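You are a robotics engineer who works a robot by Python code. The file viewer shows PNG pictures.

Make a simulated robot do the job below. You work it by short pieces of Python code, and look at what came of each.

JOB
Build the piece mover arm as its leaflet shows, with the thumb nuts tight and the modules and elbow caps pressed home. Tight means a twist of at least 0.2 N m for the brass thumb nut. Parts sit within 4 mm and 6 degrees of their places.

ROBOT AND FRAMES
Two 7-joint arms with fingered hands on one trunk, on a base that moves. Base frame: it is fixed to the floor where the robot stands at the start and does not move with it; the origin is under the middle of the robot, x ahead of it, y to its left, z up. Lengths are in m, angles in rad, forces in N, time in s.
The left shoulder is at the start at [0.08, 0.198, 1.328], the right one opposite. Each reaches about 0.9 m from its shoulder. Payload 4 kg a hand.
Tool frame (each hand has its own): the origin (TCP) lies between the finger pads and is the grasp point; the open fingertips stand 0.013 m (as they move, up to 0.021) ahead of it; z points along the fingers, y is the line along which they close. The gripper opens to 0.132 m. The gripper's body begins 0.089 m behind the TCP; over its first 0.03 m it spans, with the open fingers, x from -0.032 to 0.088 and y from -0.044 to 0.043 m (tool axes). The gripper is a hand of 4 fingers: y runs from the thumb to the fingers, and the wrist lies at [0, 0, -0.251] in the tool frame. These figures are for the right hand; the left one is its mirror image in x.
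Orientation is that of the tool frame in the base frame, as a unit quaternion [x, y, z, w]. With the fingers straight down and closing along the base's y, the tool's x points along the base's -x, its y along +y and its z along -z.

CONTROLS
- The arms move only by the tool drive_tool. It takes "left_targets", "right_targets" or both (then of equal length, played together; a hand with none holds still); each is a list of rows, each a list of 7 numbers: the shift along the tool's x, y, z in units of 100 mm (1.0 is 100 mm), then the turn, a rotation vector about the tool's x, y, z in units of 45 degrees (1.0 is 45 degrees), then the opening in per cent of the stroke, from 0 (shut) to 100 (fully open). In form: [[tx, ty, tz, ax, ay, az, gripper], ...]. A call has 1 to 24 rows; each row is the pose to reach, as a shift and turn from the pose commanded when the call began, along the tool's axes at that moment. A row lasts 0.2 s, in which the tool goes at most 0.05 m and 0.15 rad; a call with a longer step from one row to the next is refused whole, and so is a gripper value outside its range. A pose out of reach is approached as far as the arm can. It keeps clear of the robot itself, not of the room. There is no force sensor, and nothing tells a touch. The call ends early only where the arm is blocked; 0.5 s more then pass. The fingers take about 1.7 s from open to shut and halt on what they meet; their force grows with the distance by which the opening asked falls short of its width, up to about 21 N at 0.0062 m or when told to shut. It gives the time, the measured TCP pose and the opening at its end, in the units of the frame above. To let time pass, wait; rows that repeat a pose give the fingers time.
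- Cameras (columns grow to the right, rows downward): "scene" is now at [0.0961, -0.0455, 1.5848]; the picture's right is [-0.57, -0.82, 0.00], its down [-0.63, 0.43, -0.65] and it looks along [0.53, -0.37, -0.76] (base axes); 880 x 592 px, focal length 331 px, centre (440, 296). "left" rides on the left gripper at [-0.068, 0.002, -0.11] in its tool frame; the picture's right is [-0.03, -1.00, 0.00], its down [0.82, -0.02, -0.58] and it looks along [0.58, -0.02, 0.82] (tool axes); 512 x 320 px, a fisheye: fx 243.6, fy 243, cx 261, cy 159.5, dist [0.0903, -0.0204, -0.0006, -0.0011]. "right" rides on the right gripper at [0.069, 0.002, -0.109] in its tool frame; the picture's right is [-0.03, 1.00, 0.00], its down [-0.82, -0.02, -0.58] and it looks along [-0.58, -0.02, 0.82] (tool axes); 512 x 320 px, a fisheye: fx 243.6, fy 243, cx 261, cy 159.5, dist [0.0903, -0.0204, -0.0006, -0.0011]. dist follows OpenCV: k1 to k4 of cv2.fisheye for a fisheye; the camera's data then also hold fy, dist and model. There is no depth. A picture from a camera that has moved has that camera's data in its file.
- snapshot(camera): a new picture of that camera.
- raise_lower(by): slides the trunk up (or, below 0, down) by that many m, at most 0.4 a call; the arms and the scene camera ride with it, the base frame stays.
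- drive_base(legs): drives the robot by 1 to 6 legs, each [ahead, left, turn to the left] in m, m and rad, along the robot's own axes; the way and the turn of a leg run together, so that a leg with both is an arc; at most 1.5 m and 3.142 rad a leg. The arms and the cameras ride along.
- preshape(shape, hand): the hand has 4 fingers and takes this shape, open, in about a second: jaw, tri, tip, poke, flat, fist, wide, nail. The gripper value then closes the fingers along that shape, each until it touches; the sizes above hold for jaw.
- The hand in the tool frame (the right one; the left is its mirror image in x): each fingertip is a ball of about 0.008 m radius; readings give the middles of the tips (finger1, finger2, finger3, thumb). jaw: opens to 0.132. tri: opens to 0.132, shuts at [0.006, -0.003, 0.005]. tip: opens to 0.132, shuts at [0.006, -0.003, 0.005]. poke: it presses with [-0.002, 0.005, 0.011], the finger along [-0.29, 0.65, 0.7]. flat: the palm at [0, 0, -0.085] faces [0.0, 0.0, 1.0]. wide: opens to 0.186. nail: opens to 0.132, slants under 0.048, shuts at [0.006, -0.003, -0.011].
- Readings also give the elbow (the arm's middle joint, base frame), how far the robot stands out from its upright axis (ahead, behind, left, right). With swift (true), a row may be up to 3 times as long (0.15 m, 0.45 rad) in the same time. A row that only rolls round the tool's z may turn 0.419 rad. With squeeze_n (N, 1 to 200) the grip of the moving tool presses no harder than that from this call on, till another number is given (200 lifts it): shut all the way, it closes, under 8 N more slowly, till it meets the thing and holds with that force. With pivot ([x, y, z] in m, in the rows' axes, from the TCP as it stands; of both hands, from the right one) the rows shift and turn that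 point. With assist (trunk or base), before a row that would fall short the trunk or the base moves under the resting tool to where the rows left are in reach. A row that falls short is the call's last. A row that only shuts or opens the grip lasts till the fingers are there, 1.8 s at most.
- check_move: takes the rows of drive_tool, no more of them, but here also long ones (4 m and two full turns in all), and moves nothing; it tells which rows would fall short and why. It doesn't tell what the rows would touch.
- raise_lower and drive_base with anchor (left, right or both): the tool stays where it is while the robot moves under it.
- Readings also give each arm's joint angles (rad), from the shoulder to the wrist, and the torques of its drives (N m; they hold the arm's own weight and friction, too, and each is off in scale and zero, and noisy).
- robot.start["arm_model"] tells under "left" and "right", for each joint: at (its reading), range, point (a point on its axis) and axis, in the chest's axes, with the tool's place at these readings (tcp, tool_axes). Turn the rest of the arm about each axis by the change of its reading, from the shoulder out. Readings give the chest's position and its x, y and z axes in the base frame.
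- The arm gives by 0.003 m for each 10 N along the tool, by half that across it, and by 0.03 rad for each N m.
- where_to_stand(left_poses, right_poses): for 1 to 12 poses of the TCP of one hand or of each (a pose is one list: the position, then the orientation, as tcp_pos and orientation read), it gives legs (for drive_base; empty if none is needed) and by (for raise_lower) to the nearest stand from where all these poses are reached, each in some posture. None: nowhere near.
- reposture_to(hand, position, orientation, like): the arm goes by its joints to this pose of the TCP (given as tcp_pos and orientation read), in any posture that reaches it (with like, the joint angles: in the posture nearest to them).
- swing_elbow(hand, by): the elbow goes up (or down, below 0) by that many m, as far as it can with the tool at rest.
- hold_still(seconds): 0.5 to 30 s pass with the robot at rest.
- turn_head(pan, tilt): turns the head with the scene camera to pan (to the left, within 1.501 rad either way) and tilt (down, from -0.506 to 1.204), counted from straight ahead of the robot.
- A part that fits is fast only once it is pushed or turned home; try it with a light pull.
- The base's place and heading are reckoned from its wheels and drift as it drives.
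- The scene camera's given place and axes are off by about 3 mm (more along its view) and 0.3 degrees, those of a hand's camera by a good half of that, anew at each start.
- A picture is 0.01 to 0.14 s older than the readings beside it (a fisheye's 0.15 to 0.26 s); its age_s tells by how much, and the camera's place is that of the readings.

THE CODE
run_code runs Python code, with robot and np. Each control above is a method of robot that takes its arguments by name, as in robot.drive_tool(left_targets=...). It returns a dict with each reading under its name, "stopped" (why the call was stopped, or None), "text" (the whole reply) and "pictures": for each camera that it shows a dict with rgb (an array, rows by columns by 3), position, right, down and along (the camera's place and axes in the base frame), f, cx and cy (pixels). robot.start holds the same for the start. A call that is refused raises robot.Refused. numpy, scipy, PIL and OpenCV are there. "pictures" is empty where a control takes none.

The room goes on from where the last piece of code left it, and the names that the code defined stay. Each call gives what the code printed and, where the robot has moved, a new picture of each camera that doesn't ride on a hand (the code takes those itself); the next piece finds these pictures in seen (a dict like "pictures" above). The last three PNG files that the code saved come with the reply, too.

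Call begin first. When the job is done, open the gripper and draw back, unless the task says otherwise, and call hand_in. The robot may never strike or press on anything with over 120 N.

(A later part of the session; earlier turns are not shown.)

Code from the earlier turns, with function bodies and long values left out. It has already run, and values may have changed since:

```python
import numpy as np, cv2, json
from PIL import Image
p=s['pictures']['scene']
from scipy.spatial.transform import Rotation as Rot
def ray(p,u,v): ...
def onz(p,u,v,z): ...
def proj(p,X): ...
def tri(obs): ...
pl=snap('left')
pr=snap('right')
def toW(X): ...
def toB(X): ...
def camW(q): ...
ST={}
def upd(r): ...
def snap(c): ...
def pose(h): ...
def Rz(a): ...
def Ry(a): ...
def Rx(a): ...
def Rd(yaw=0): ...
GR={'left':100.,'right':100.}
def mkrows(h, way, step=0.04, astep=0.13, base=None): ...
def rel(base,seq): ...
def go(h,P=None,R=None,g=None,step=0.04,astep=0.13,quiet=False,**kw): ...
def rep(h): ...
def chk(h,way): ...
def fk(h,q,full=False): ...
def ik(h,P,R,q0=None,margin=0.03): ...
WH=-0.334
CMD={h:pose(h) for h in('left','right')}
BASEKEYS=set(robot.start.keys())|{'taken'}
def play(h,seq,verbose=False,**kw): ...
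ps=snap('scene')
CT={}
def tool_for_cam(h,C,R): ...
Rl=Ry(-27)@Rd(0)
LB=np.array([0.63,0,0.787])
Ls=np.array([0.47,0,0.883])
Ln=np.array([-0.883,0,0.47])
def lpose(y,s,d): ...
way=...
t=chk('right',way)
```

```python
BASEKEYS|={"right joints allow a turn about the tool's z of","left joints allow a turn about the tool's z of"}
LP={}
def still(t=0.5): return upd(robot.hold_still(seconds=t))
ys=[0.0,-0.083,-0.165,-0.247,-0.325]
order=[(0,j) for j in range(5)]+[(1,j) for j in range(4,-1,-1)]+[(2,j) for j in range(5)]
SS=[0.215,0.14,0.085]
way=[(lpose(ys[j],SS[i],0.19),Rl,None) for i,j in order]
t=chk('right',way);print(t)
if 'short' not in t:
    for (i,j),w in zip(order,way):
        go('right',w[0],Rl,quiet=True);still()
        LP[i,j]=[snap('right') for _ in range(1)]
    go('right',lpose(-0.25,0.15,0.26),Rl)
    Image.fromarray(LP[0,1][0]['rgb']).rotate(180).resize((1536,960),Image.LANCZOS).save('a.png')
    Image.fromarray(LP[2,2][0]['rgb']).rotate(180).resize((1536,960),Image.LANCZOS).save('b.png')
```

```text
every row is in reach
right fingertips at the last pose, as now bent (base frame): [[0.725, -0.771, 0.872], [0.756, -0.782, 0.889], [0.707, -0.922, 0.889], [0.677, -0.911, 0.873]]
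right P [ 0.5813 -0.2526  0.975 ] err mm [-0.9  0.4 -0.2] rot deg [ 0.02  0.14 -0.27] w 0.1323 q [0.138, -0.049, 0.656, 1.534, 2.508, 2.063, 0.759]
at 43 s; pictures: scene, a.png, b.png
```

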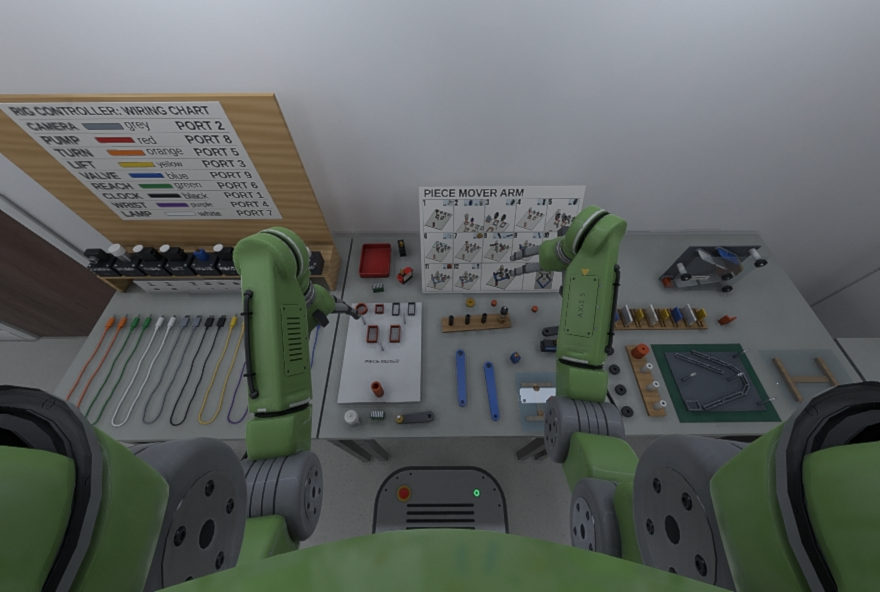

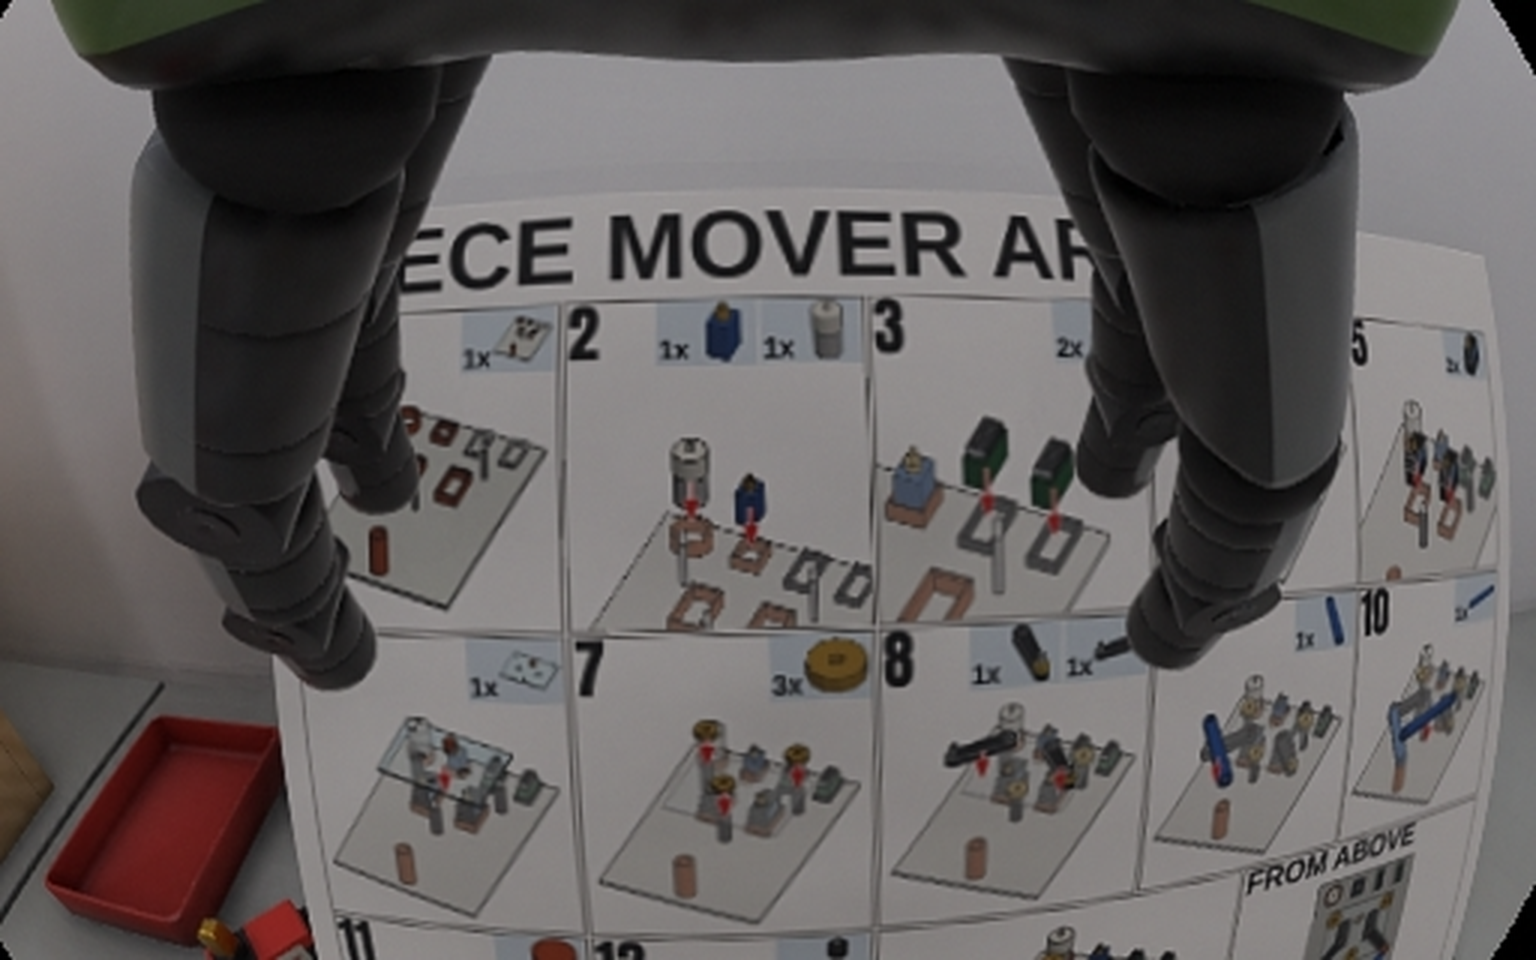

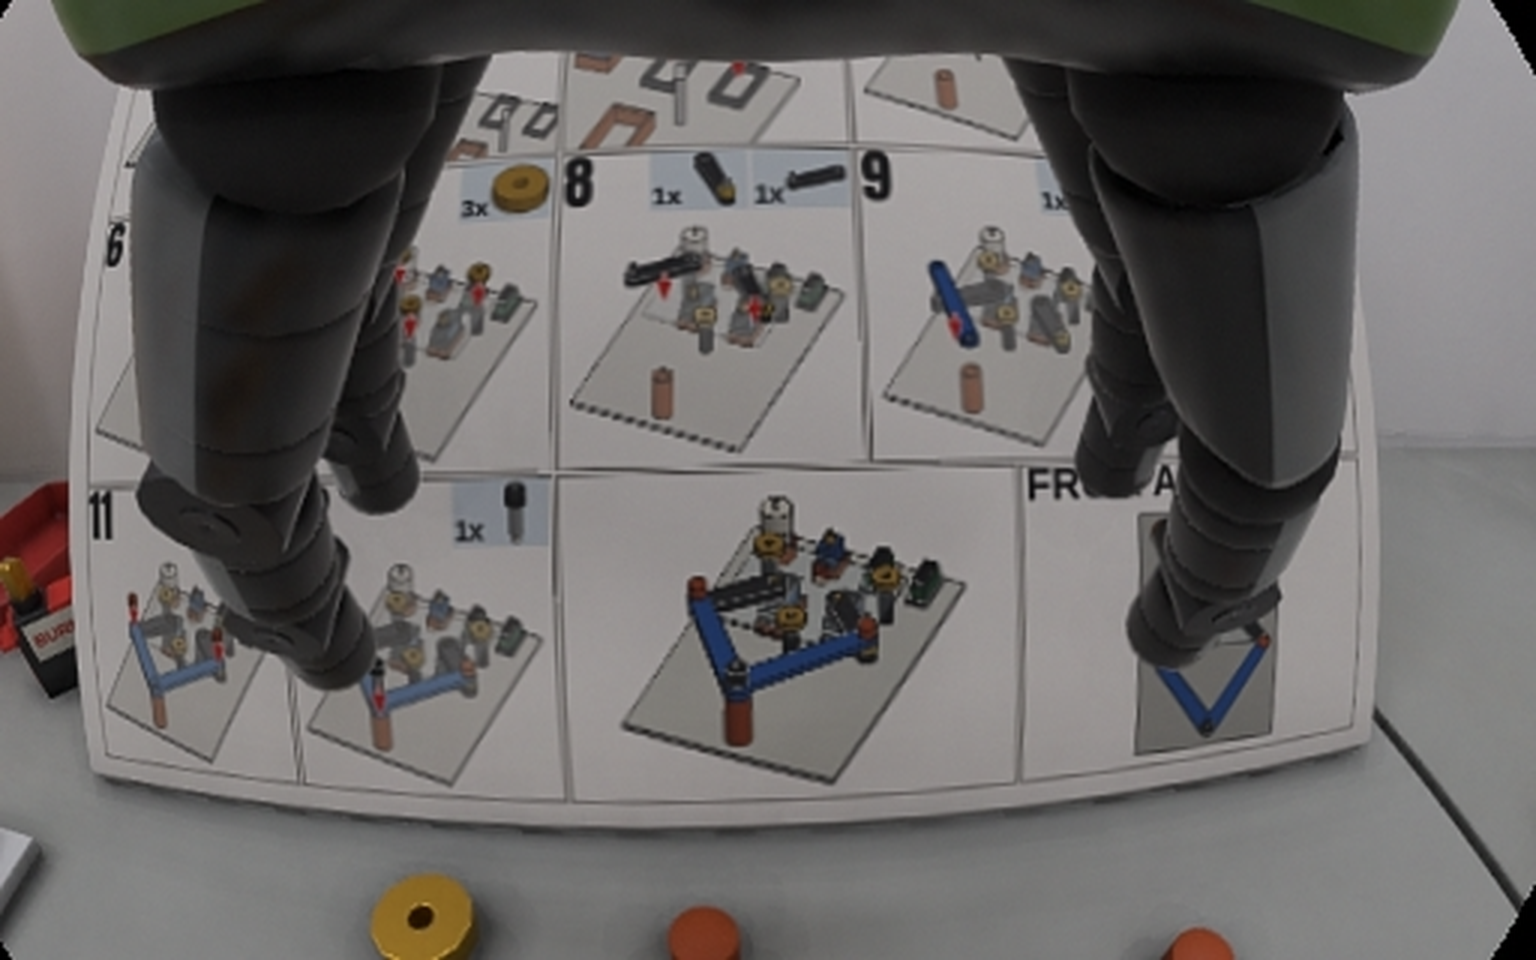

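```python
def crop180(q,box,sc):
    im=Image.fromarray(q['rgb']).rotate(180).crop(box);return im.resize((im.width*sc,im.height*sc),Image.BICUBIC)
def sheet(ims,cols,fn):
    w=max(i.width for i in ims);h=max(i.height for i in ims);rows=(len(ims)+cols-1)//cols
    S=Image.new('RGB',(w*cols,h*rows))
    for k,i in enumerate(ims): S.paste(i,((k%cols)*w,(k//cols)*h))
    S.save(fn)
def bright(im,g=1.5): return Image.fromarray(np.clip(np.array(im)*g,0,255).astype(np.uint8))
sheet([bright(crop180(LP[0,j][0],(175,95,315,215),5)) for j in (0,1,2,3,4)]+[bright(crop180(LP[1,0][0],(175,95,315,215),5))],3,'a.png')
sheet([bright(crop180(LP[1,j][0],(175,100,315,230),5)) for j in (1,2,3,4)]+[bright(crop180(LP[2,j][0],(175,145,315,275),5)) for j in (0,1)],3,'b.png')
sheet([bright(crop180(LP[2,2][0],(185,150,345,275),7)),bright(crop180(LP[2,4][0],(170,150,310,275),7))],2,'c.png')
```

```text
at 43 s; pictures: none, as the robot has not moved
```

View /workdir/runs/start0/a.png

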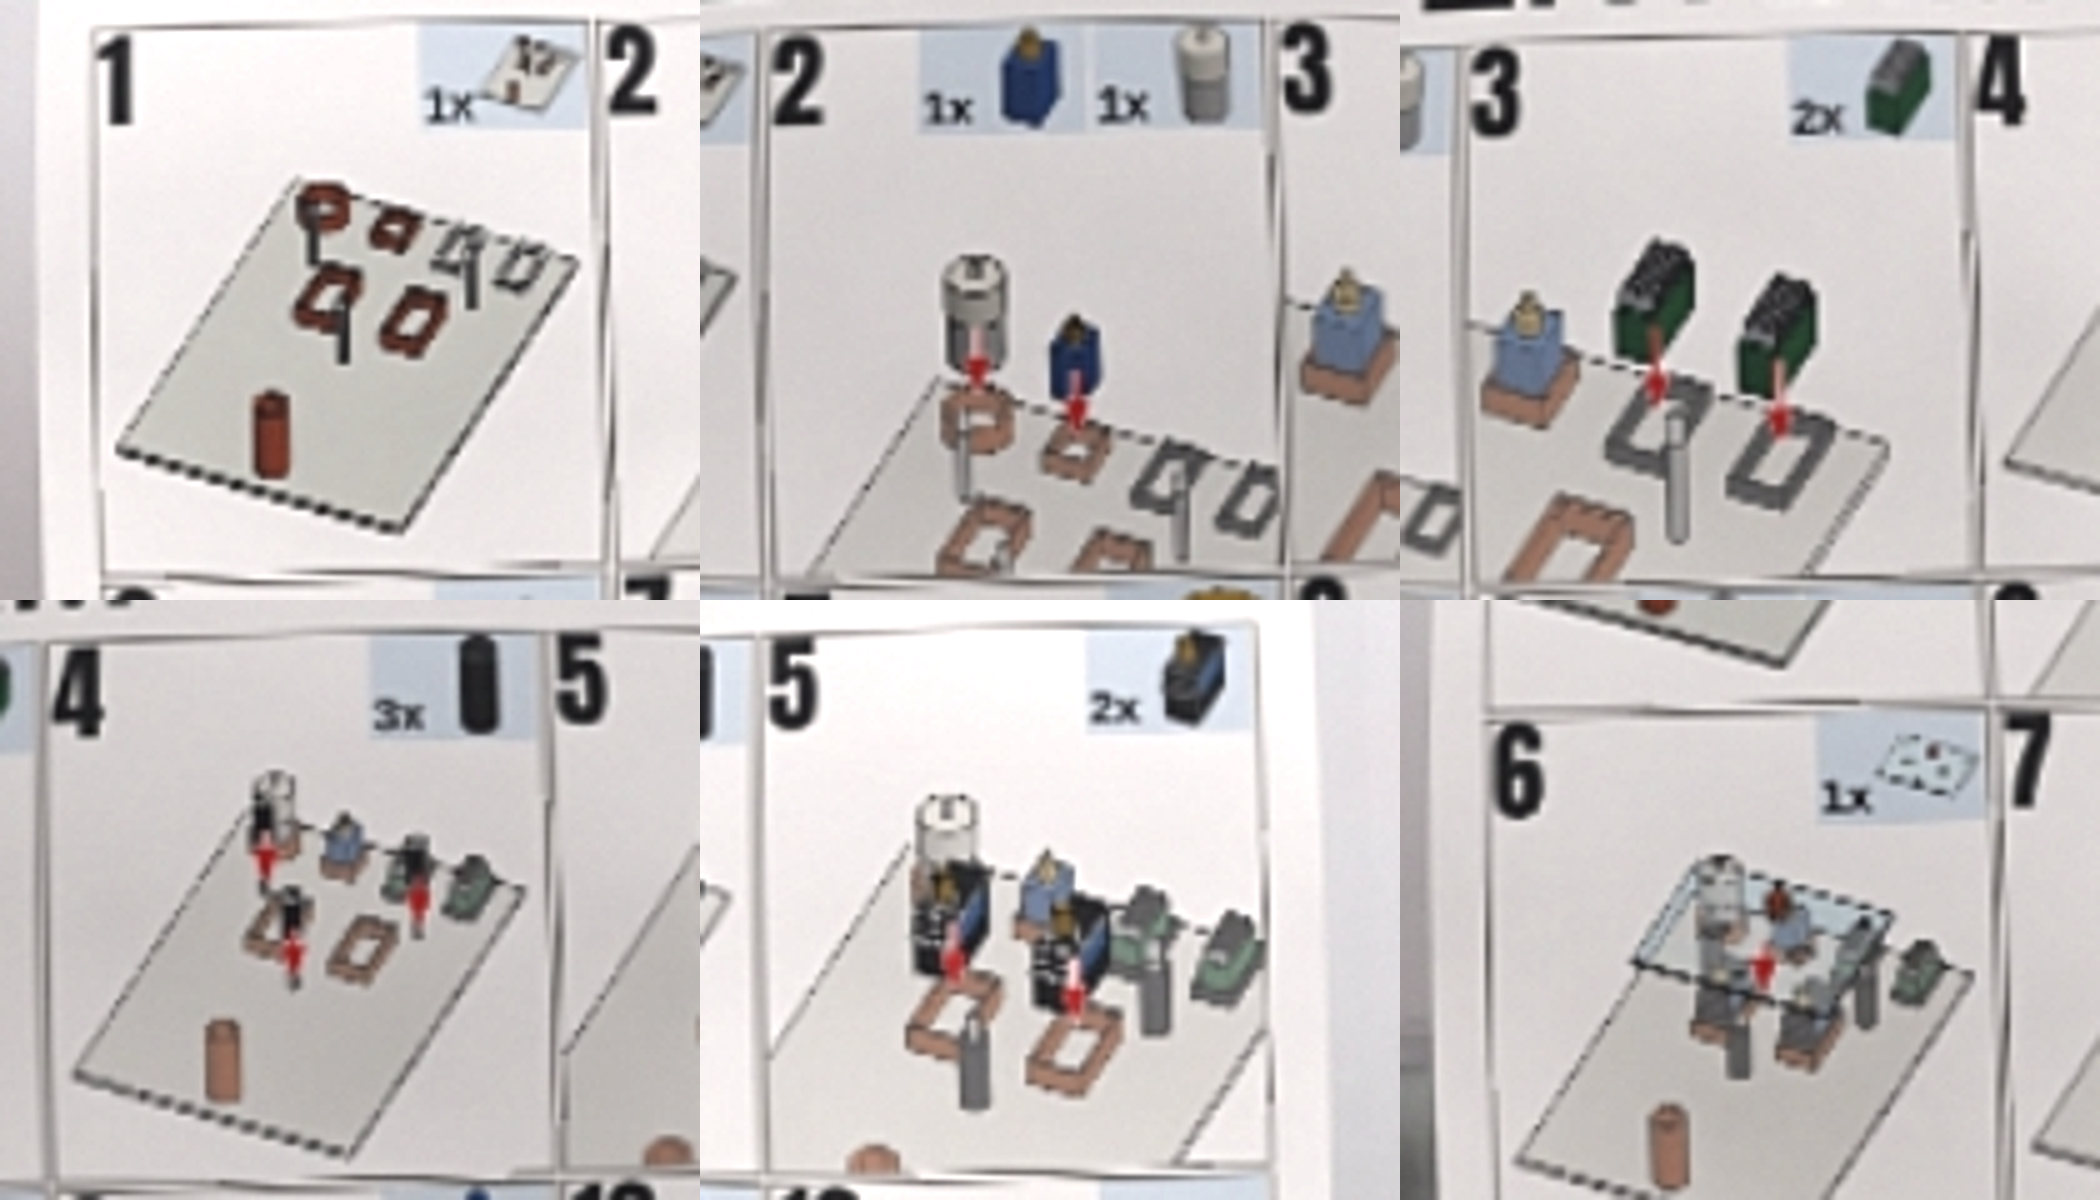

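View /workdir/runs/start0/b.png

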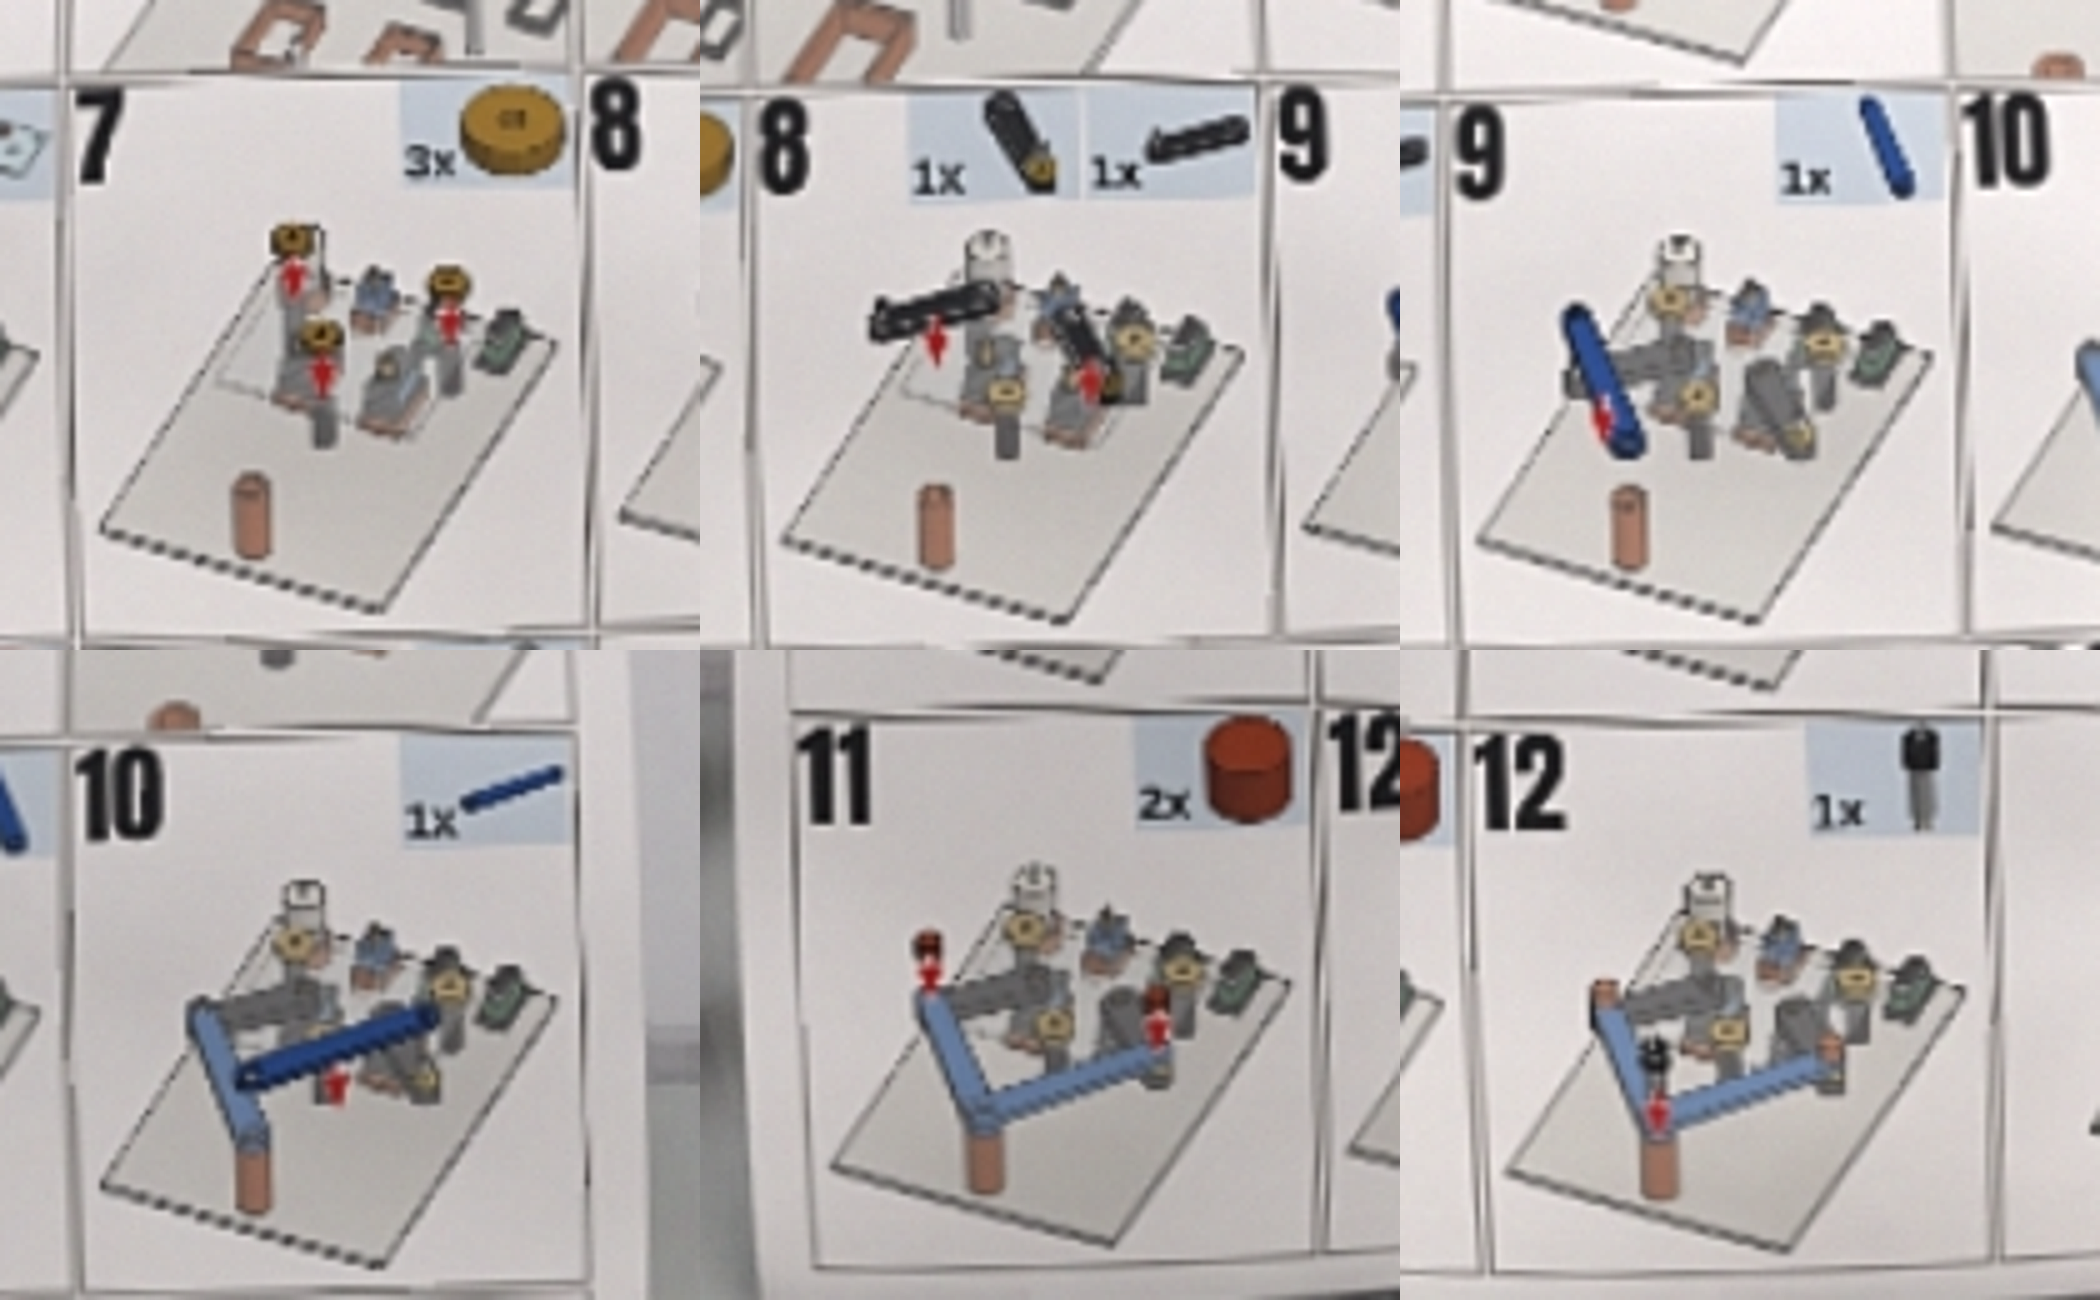

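View /workdir/runs/start0/c.png

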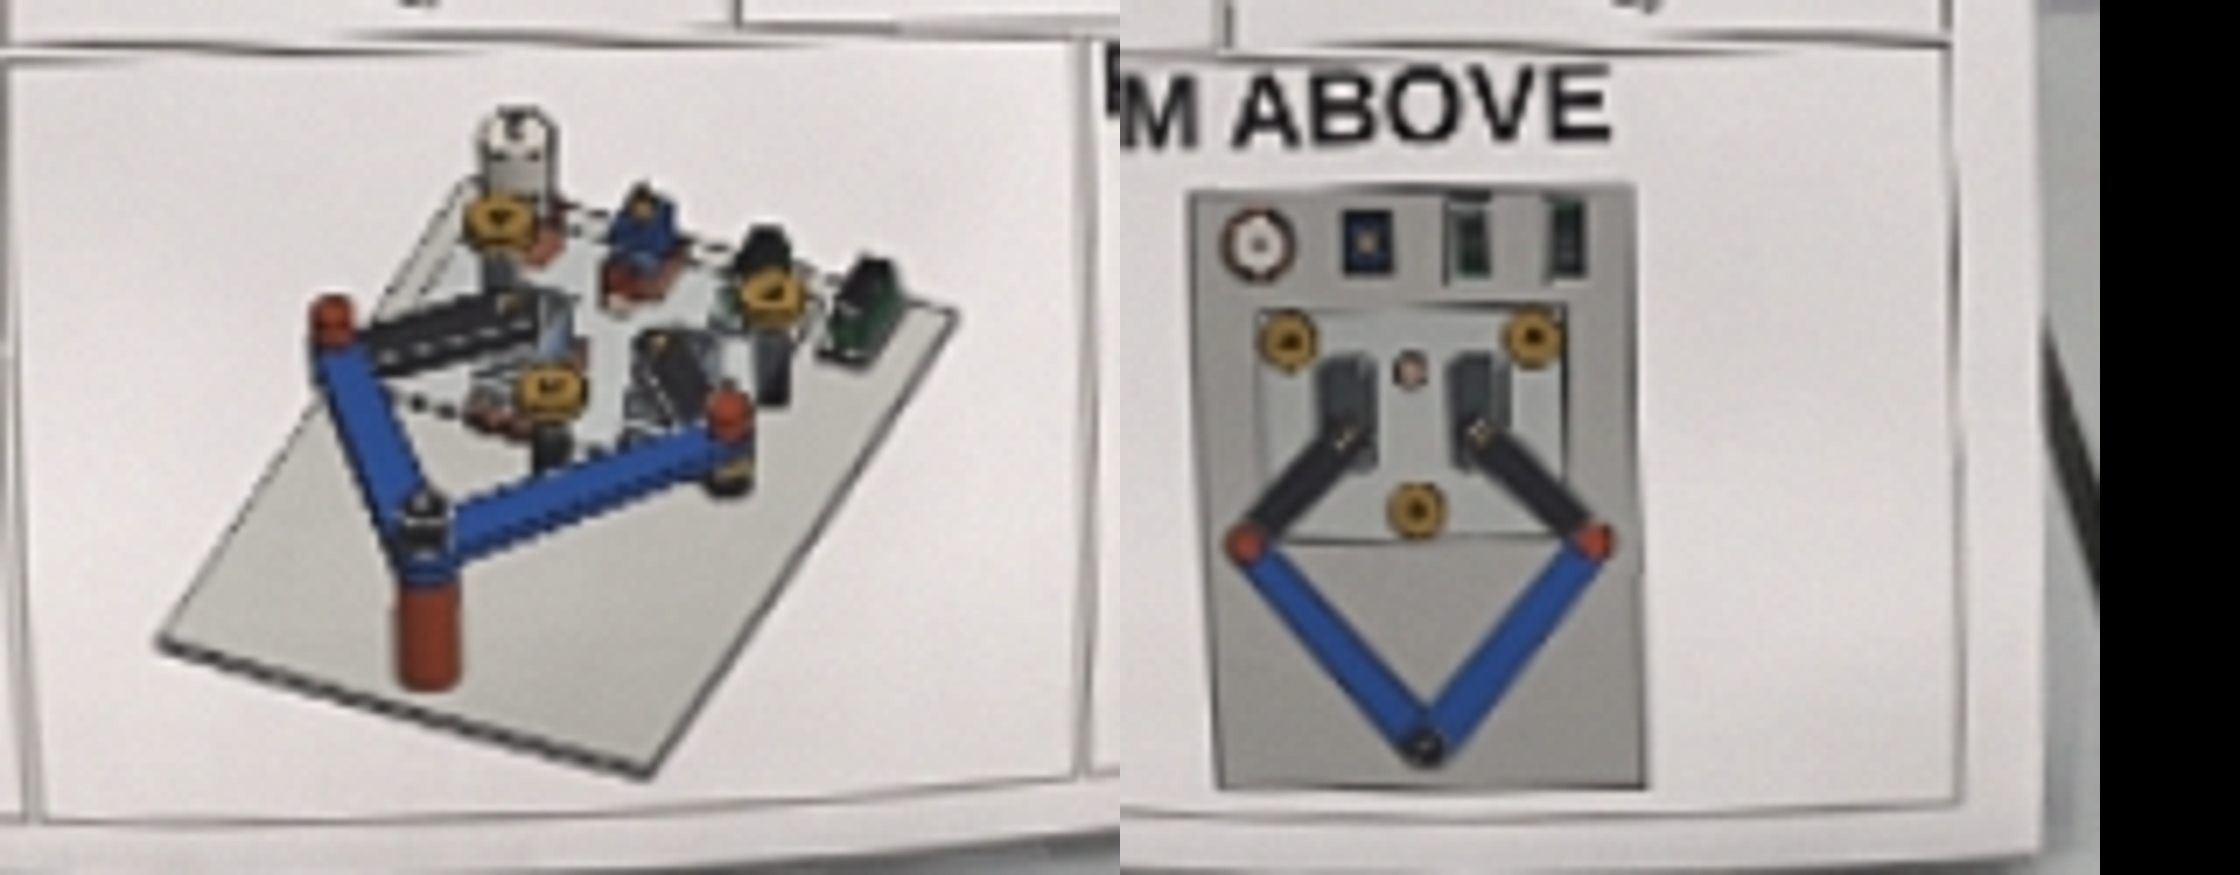

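```python
Rtop=Ry(-35.2)@Rd(180)
def tpose(x,y,z=1.04,R=None,h='right'): return tool_for_cam(h,[x,y,z],Rtop if R is None else R)
way=[([0.45,-0.28,0.97],Ry(-20)@Rd(60),None),([0.45,-0.28,0.95],Ry(-30)@Rd(120),None),(tpose(0.48,-0.28),Rtop,None)]
pts=[(0.48,-0.28),(0.34,-0.26),(0.35,-0.12),(0.50,-0.12),(0.50,0.02),(0.34,0.06)]
t=chk('right',way+[(tpose(*a),Rtop,None) for a in pts]);print(t)
SV=[]
if 'short' not in t:
    play('right',mkrows('right',way))
    for a in pts:
        go('right',tpose(*a),Rtop);still();SV.append(snap('right'))
    sheet([bright(Image.fromarray(q['rgb']).resize((768,480),Image.BICUBIC),1.3) for q in SV],2,'a.png')
```

```text
right hand would fall short: row 8, 9, 10 (row 8: the arm would meet the robot's body; short by 0.048 m and 0.0 rad; another posture of the arm reaches the last pose; with assist the robot looks for a place from which the rows are in reach)
right fingertips at the last pose, as now bent (base frame): [[0.583, -0.465, 0.917], [0.555, -0.455, 0.896], [0.604, -0.315, 0.896], [0.632, -0.325, 0.917]]
at 43 s; pictures: scene
```

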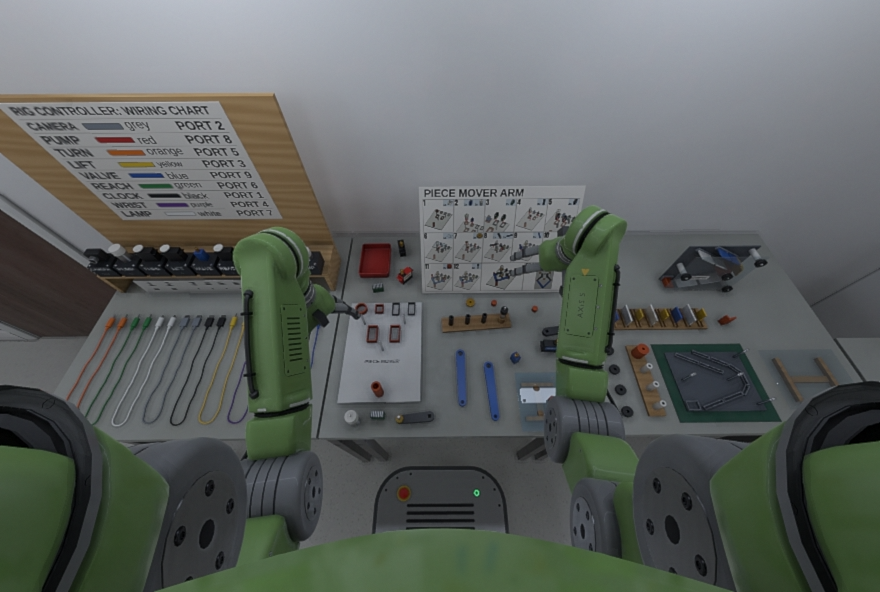

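```python
wl=[([0.48,0.28,0.98],Rd(90),None),([0.43,0.5,0.98],Rd(150),None),([0.35,0.58,0.98],Rd(180),None)]
t=chk('left',wl);print(t)
if 'short' not in t: play('left',mkrows('left',wl));rep('left')
t=chk('right',way+[(tpose(*a),Rtop,None) for a in pts]);print(t)
pts=pts[:4]
t=chk('right',way+[(tpose(*a),Rtop,None) for a in pts]);print(t)
SV=[]
if 'short' not in t:
    play('right',mkrows('right',way))
    for a in pts:
        go('right',tpose(*a),Rtop);still();SV.append(snap('right'))
    sheet([bright(Image.fromarray(q['rgb']).resize((768,480),Image.BICUBIC),1.3) for q in SV],2,'a.png')
```

```text
every row is in reach
left fingertips at the last pose, as now bent (base frame): [[0.721, 0.035, 0.976], [0.755, 0.023, 0.976], [0.804, 0.163, 0.976], [0.77, 0.175, 0.976]]
left P [0.3502 0.5804 0.9805] err mm [0.2 0.4 0.5] rot deg [-0.19 -0.26  0.14] w 0.1321 q [0.962, 0.138, 0.836, 1.094, 1.831, 2.882, -0.7]
right hand would fall short: row 8, 9, 10 (row 8: the arm would meet the robot's body; short by 0.048 m and 0.0 rad; another posture of the arm reaches the last pose; with assist the robot looks for a place from which the rows are in reach)
right fingertips at the last pose, as now bent (base frame): [[0.583, -0.465, 0.917], [0.555, -0.455, 0.896], [0.604, -0.315, 0.896], [0.632, -0.325, 0.917]]
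right hand would fall short: row 8, 9, 10 (row 8: the arm would meet the robot's body; short by 0.048 m and 0.0 rad; another posture of the arm reaches the last pose; with assist the robot looks for a place from which the rows are in reach)
right fingertips at the last pose, as now bent (base frame): [[0.675, -0.687, 0.917], [0.647, -0.678, 0.896], [0.696, -0.538, 0.896], [0.724, -0.548, 0.917]]
at 48 s; pictures: scene
```

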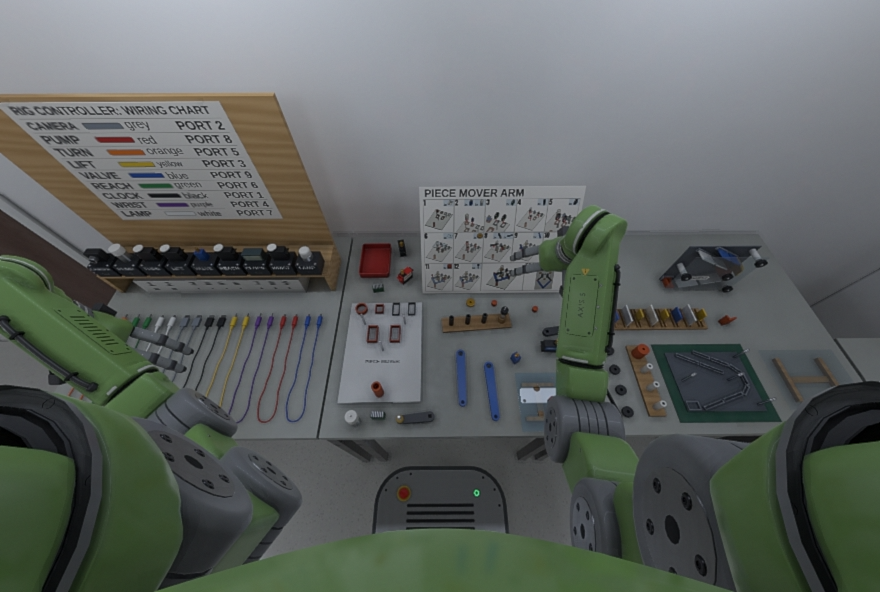

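```python
def sgo(h,way,quiet=True,**kw):
    t=chk(h,way)
    if 'short' in t: print('SKIP',[np.round(w[0],3) if w[0] is not None else None for w in way],t.split('\n')[0]);return False
    play(h,mkrows(h,way,kw.pop('step',0.04),kw.pop('astep',0.13)),**kw)
    if not quiet: rep(h)
    return True
SV=[]
sgo('right',way)
for a,R_ in [((0.50,-0.28,1.04),Rtop),((0.52,-0.12,1.04),Rtop),((0.50,0.03,1.04),Rtop),((0.47,-0.1,1.01),Rd(180)),((0.47,-0.27,1.01),Rd(180)),((0.44,0.1,1.01),Rd(180))]:
    if sgo('right',[(tool_for_cam('right',a,R_),R_,None)],quiet=False):
        still();SV.append(snap('right'))
sheet([bright(Image.fromarray(q['rgb']).resize((768,480),Image.BICUBIC),1.3) for q in SV],2,'a.png')
```

```text
right P [ 0.5059 -0.276   0.9118] err mm [-1.   1.   1.3] rot deg [-0.1   0.23 -0.1 ] w 0.1323 q [0.269, -0.513, 0.766, 1.653, 2.838, 1.564, -2.293]
right P [ 0.5263 -0.1198  0.9119] err mm [-0.6 -2.7  1.4] rot deg [-0.12  0.11 -0.34] w 0.1323 q [-0.255, -0.442, 0.745, 1.606, 2.525, 1.566, -1.782]
right P [0.5072 0.0328 0.9112] err mm [ 0.3 -0.2  0.7] rot deg [-0.12  0.11 -0.34] w 0.1323 q [-0.682, -0.257, 0.721, 1.431, 2.25, 1.688, -1.431]
right P [ 0.3995 -0.0982  0.9005] err mm [-1.6 -1.1  0.3] rot deg [ 0.09  0.13 -0.2 ] w 0.1323 q [-0.3, -0.532, 1.11, 1.332, 2.19, 2.459, -2.222]
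right P [ 0.4006 -0.2665  0.9021] err mm [-0.4  0.5  1.9] rot deg [-0.04  0.23 -0.2 ] w 0.1323 q [0.211, -0.611, 1.218, 1.272, 2.227, 2.407, -2.697]
right P [0.372  0.1019 0.9019] err mm [ 0.9 -1.1  1.7] rot deg [-0.26  0.19 -0.32] w 0.1323 q [-0.796, -0.143, 0.913, 1.131, 2.197, 2.447, -1.717]
at 68 s; pictures: scene, a.png
```

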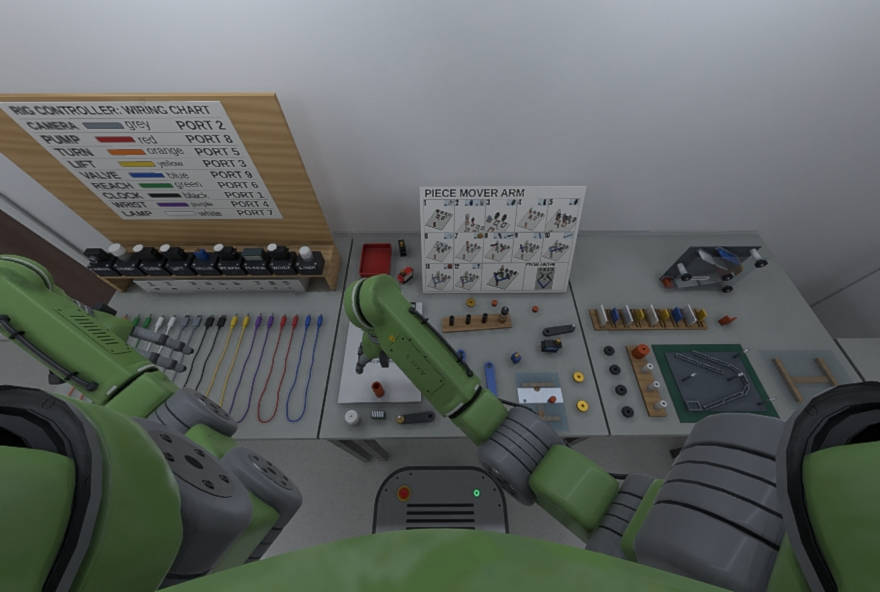

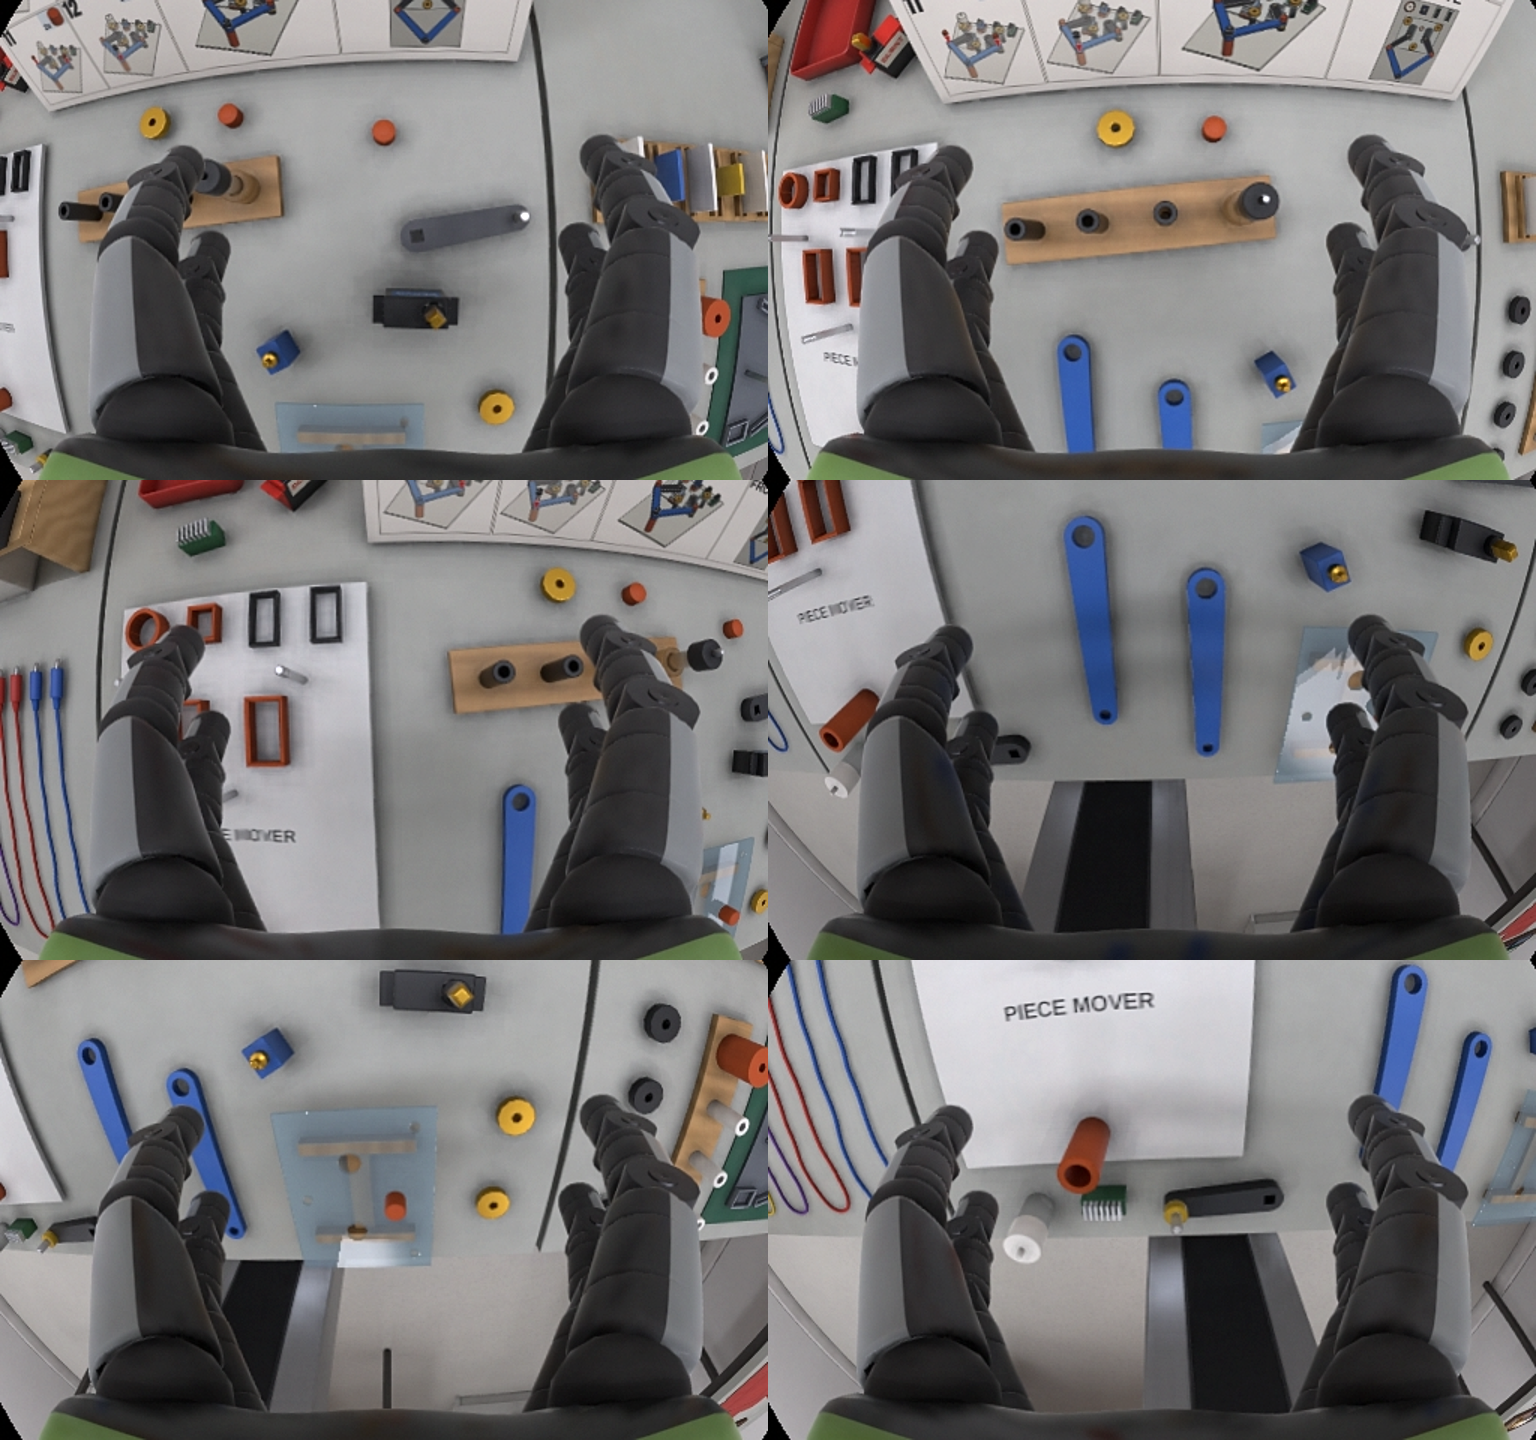

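```python
sgo('right',[([0.42,-0.05,0.95],Rd(180),None)])
def grip(h,g,**kw):
    r=upd(robot.drive_tool(**{h+'_targets':[[0,0,0,0,0,0,float(g)]]},**kw));GR[h]=g
    return ST[h+'_grip_width']
def shape(h,s):
    r=upd(robot.preshape(shape=s,hand=h));GR[h]=100.
ims=[]
for sh in('tri','tip','nail','jaw'):
    shape('right',sh)
    for g in (100,40,25,12,0):
        w=grip('right',g);still()
        print(sh,g,ST['right_grip_width'],np.round(np.array(ST['right_fingertips'])*1000,1).tolist())
        if g in(25,0): ims.append(bright(Image.fromarray(snap('right')['rgb']),1.5))
sheet(ims,2,'a.png')
```

```text
tri 100 0.1323 [[17.3, 73.8, 4.6], [-18.0, 73.9, 6.1], [-17.9, -73.7, 5.1], [18.4, -75.1, 4.7]]
tri 40 0.0524 [[18.3, 34.4, 3.9], [-17.7, 33.8, 5.4], [-17.7, -34.0, 5.1], [17.9, -34.9, 4.5]]
tri 25 0.0326 [[18.0, 24.8, 4.5], [-18.4, 24.7, 4.2], [-17.6, -25.1, 4.7], [18.8, -24.0, 4.9]]
tri 12 0.0171 [[17.7, 15.6, 4.9], [-17.8, 16.6, 4.9], [-18.5, -16.5, 5.0], [18.6, -15.4, 5.8]]
tri 0 0.0001 [[17.4, 4.4, 5.1], [-18.1, 4.8, 5.8], [-17.7, -4.6, 5.1], [18.3, -4.8, 4.3]]
tip 100 0.1313 [[17.5, 74.4, 6.4], [-18.2, 74.0, 6.0], [-18.0, -73.9, 6.2], [17.4, -73.8, 5.0]]
tip 40 0.0526 [[18.0, 33.9, 4.7], [-18.4, 33.3, 5.3], [-18.0, -33.7, 5.2], [18.1, -34.9, 4.0]]
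tip 25 0.0332 [[17.5, 24.8, 5.2], [-18.2, 25.1, 5.3], [-18.5, -24.7, 4.4], [17.8, -23.8, 4.7]]
tip 12 0.0165 [[17.8, 16.0, 5.0], [-17.7, 14.8, 5.0], [-18.1, -15.9, 5.7], [18.5, -15.9, 5.2]]
tip 0 0.0 [[18.2, 6.8, 5.5], [-17.4, 3.9, 5.4], [-18.1, -5.4, 4.4], [18.5, -2.8, 4.5]]
nail 100 0.131 [[17.7, 74.1, 4.9], [-18.7, 72.6, 6.6], [-17.4, -73.0, 4.8], [18.0, -74.4, 4.3]]
nail 40 0.0521 [[17.7, 33.7, -8.1], [-17.8, 34.0, -8.0], [-18.2, -33.9, -7.9], [17.8, -33.8, -7.9]]
nail 25 0.031 [[17.5, 24.0, -11.1], [-18.5, 23.0, -10.3], [-17.9, -24.6, -11.0], [18.0, -24.1, -11.0]]
nail 12 0.015 [[17.7, 15.9, -10.7], [-18.1, 14.7, -10.8], [-18.2, -16.3, -11.2], [18.1, -16.5, -11.3]]
nail 0 0.0 [[18.4, 5.1, -12.0], [-18.7, 5.8, -12.2], [-18.2, -4.9, -11.8], [18.0, -4.5, -11.5]]
jaw 100 0.1314 [[18.1, 73.9, 5.5], [-18.2, 74.1, 5.5], [-17.6, -72.5, 4.9], [17.1, -74.9, 5.5]]
jaw 40 0.0531 [[17.8, 34.2, 4.5], [-17.4, 33.5, 4.9], [-18.0, -34.0, 5.0], [17.8, -34.7, 5.3]]
jaw 25 0.0327 [[18.1, 24.0, 4.7], [-18.3, 25.1, 4.7], [-18.2, -23.4, 4.9], [18.4, -24.0, 5.0]]
jaw 12 0.0153 [[17.7, 15.8, 5.1], [-17.9, 15.8, 4.8], [-18.2, -16.3, 4.5], [18.3, -16.2, 6.2]]
jaw 0 0.0 [[18.1, 5.4, 4.2], [-18.4, 4.3, 4.7], [-18.3, -6.1, 4.4], [17.7, -3.8, 5.1]]
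at 109 s; pictures: scene, a.png
```

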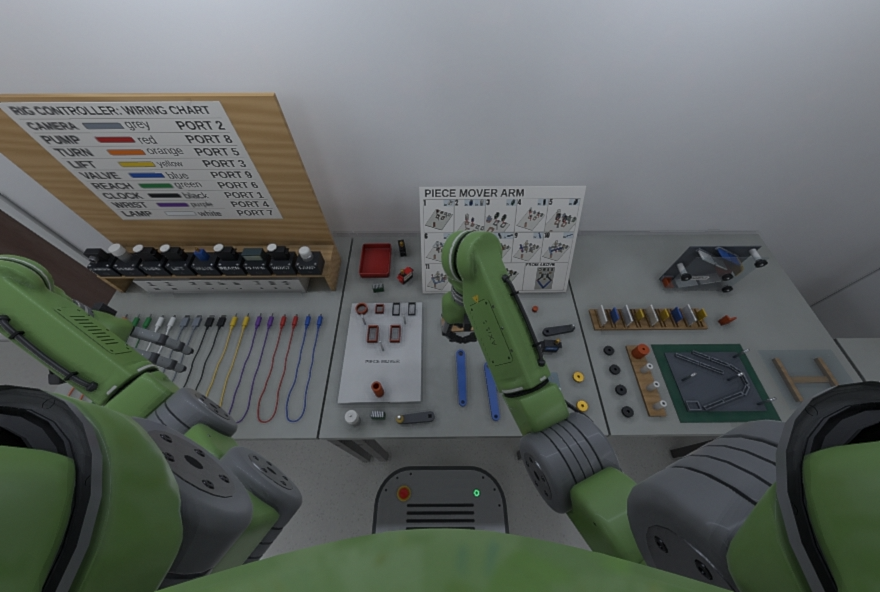

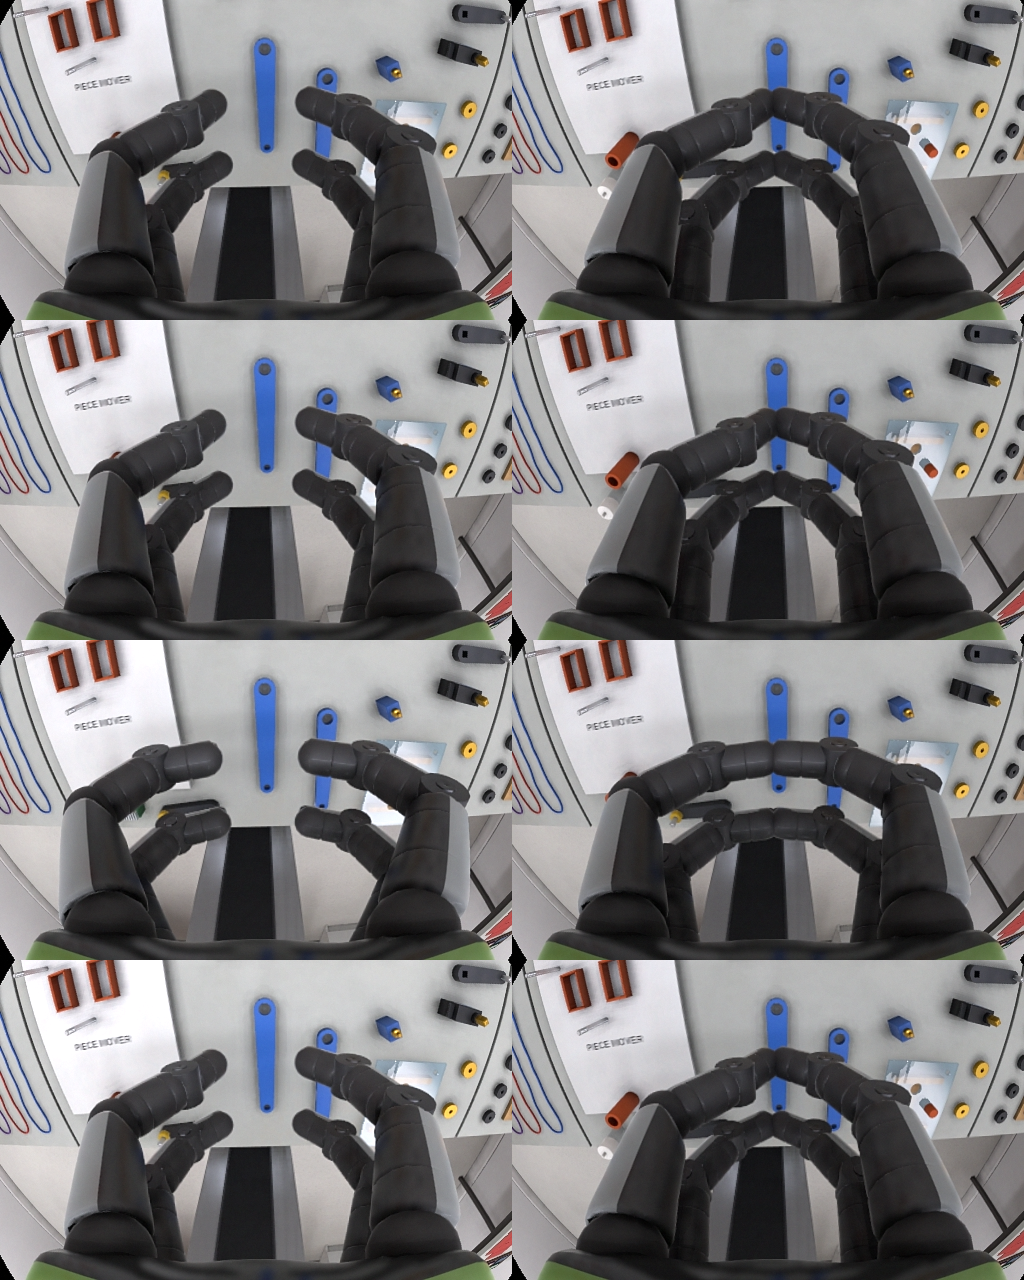

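```python
grip('right',100)
X,e=tri([(p,453,540.5),(pl,282,125),(pr,365.5,20)]);print('led',X,e)
zb=X[2]
print('outline',[onz(pl,u/2,v/2,zb)[:2] for u,v in [(500,207),(410,225),(392,265),(590,222),(609,265),(425,372),(570,376)]])
print('front low',[onz(pl,u/2,v/2,0.04)[:2] for u,v in [(500,177),(420,190),(580,190)]])
ps=snap('scene')
print([onz(ps,*uv,zb)[:2] for uv in [(440,466),(385,478),(373,505),(495,477),(508,505)]])
print('legs',[toW(onz(p,*uv,0)) for uv in [(391,442),(406,437),(410,436),(526,402)]])
print('column',tri([(SV[3],(1051-768)/1.5,(781-480)/1.5),(SV[5],(1150-768)/1.5,(1234-960)/1.5)]))
```

```text
led [ 0.1421 -0.1289  0.2543] [0.0027 0.0026 0.0051]
outline [array([ 0.2343, -0.0011]), array([0.1943, 0.177 ]), array([0.103 , 0.2241]), array([ 0.2081, -0.1768]), array([ 0.1131, -0.2258]), array([-0.1922,  0.181 ]), array([-0.1951, -0.1702])]
front low [array([0.2216, 0.0073]), array([0.188 , 0.1967]), array([ 0.1951, -0.1805])]
[array([ 0.2272, -0.0006]), array([0.1898, 0.1954]), array([0.1086, 0.2297]), array([ 0.1913, -0.1967]), array([ 0.1067, -0.2335])]
legs [array([0.2766, 0.3161, 0.    ]), array([0.28  , 0.2457, 0.    ]), array([0.2795, 0.227 , 0.    ]), array([ 0.2861, -0.3581,  0.    ])]
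column (array([-0.0016,  0.1249,  0.521 ]), array([0.0155, 0.0155]))
at 111 s; pictures: scene
```

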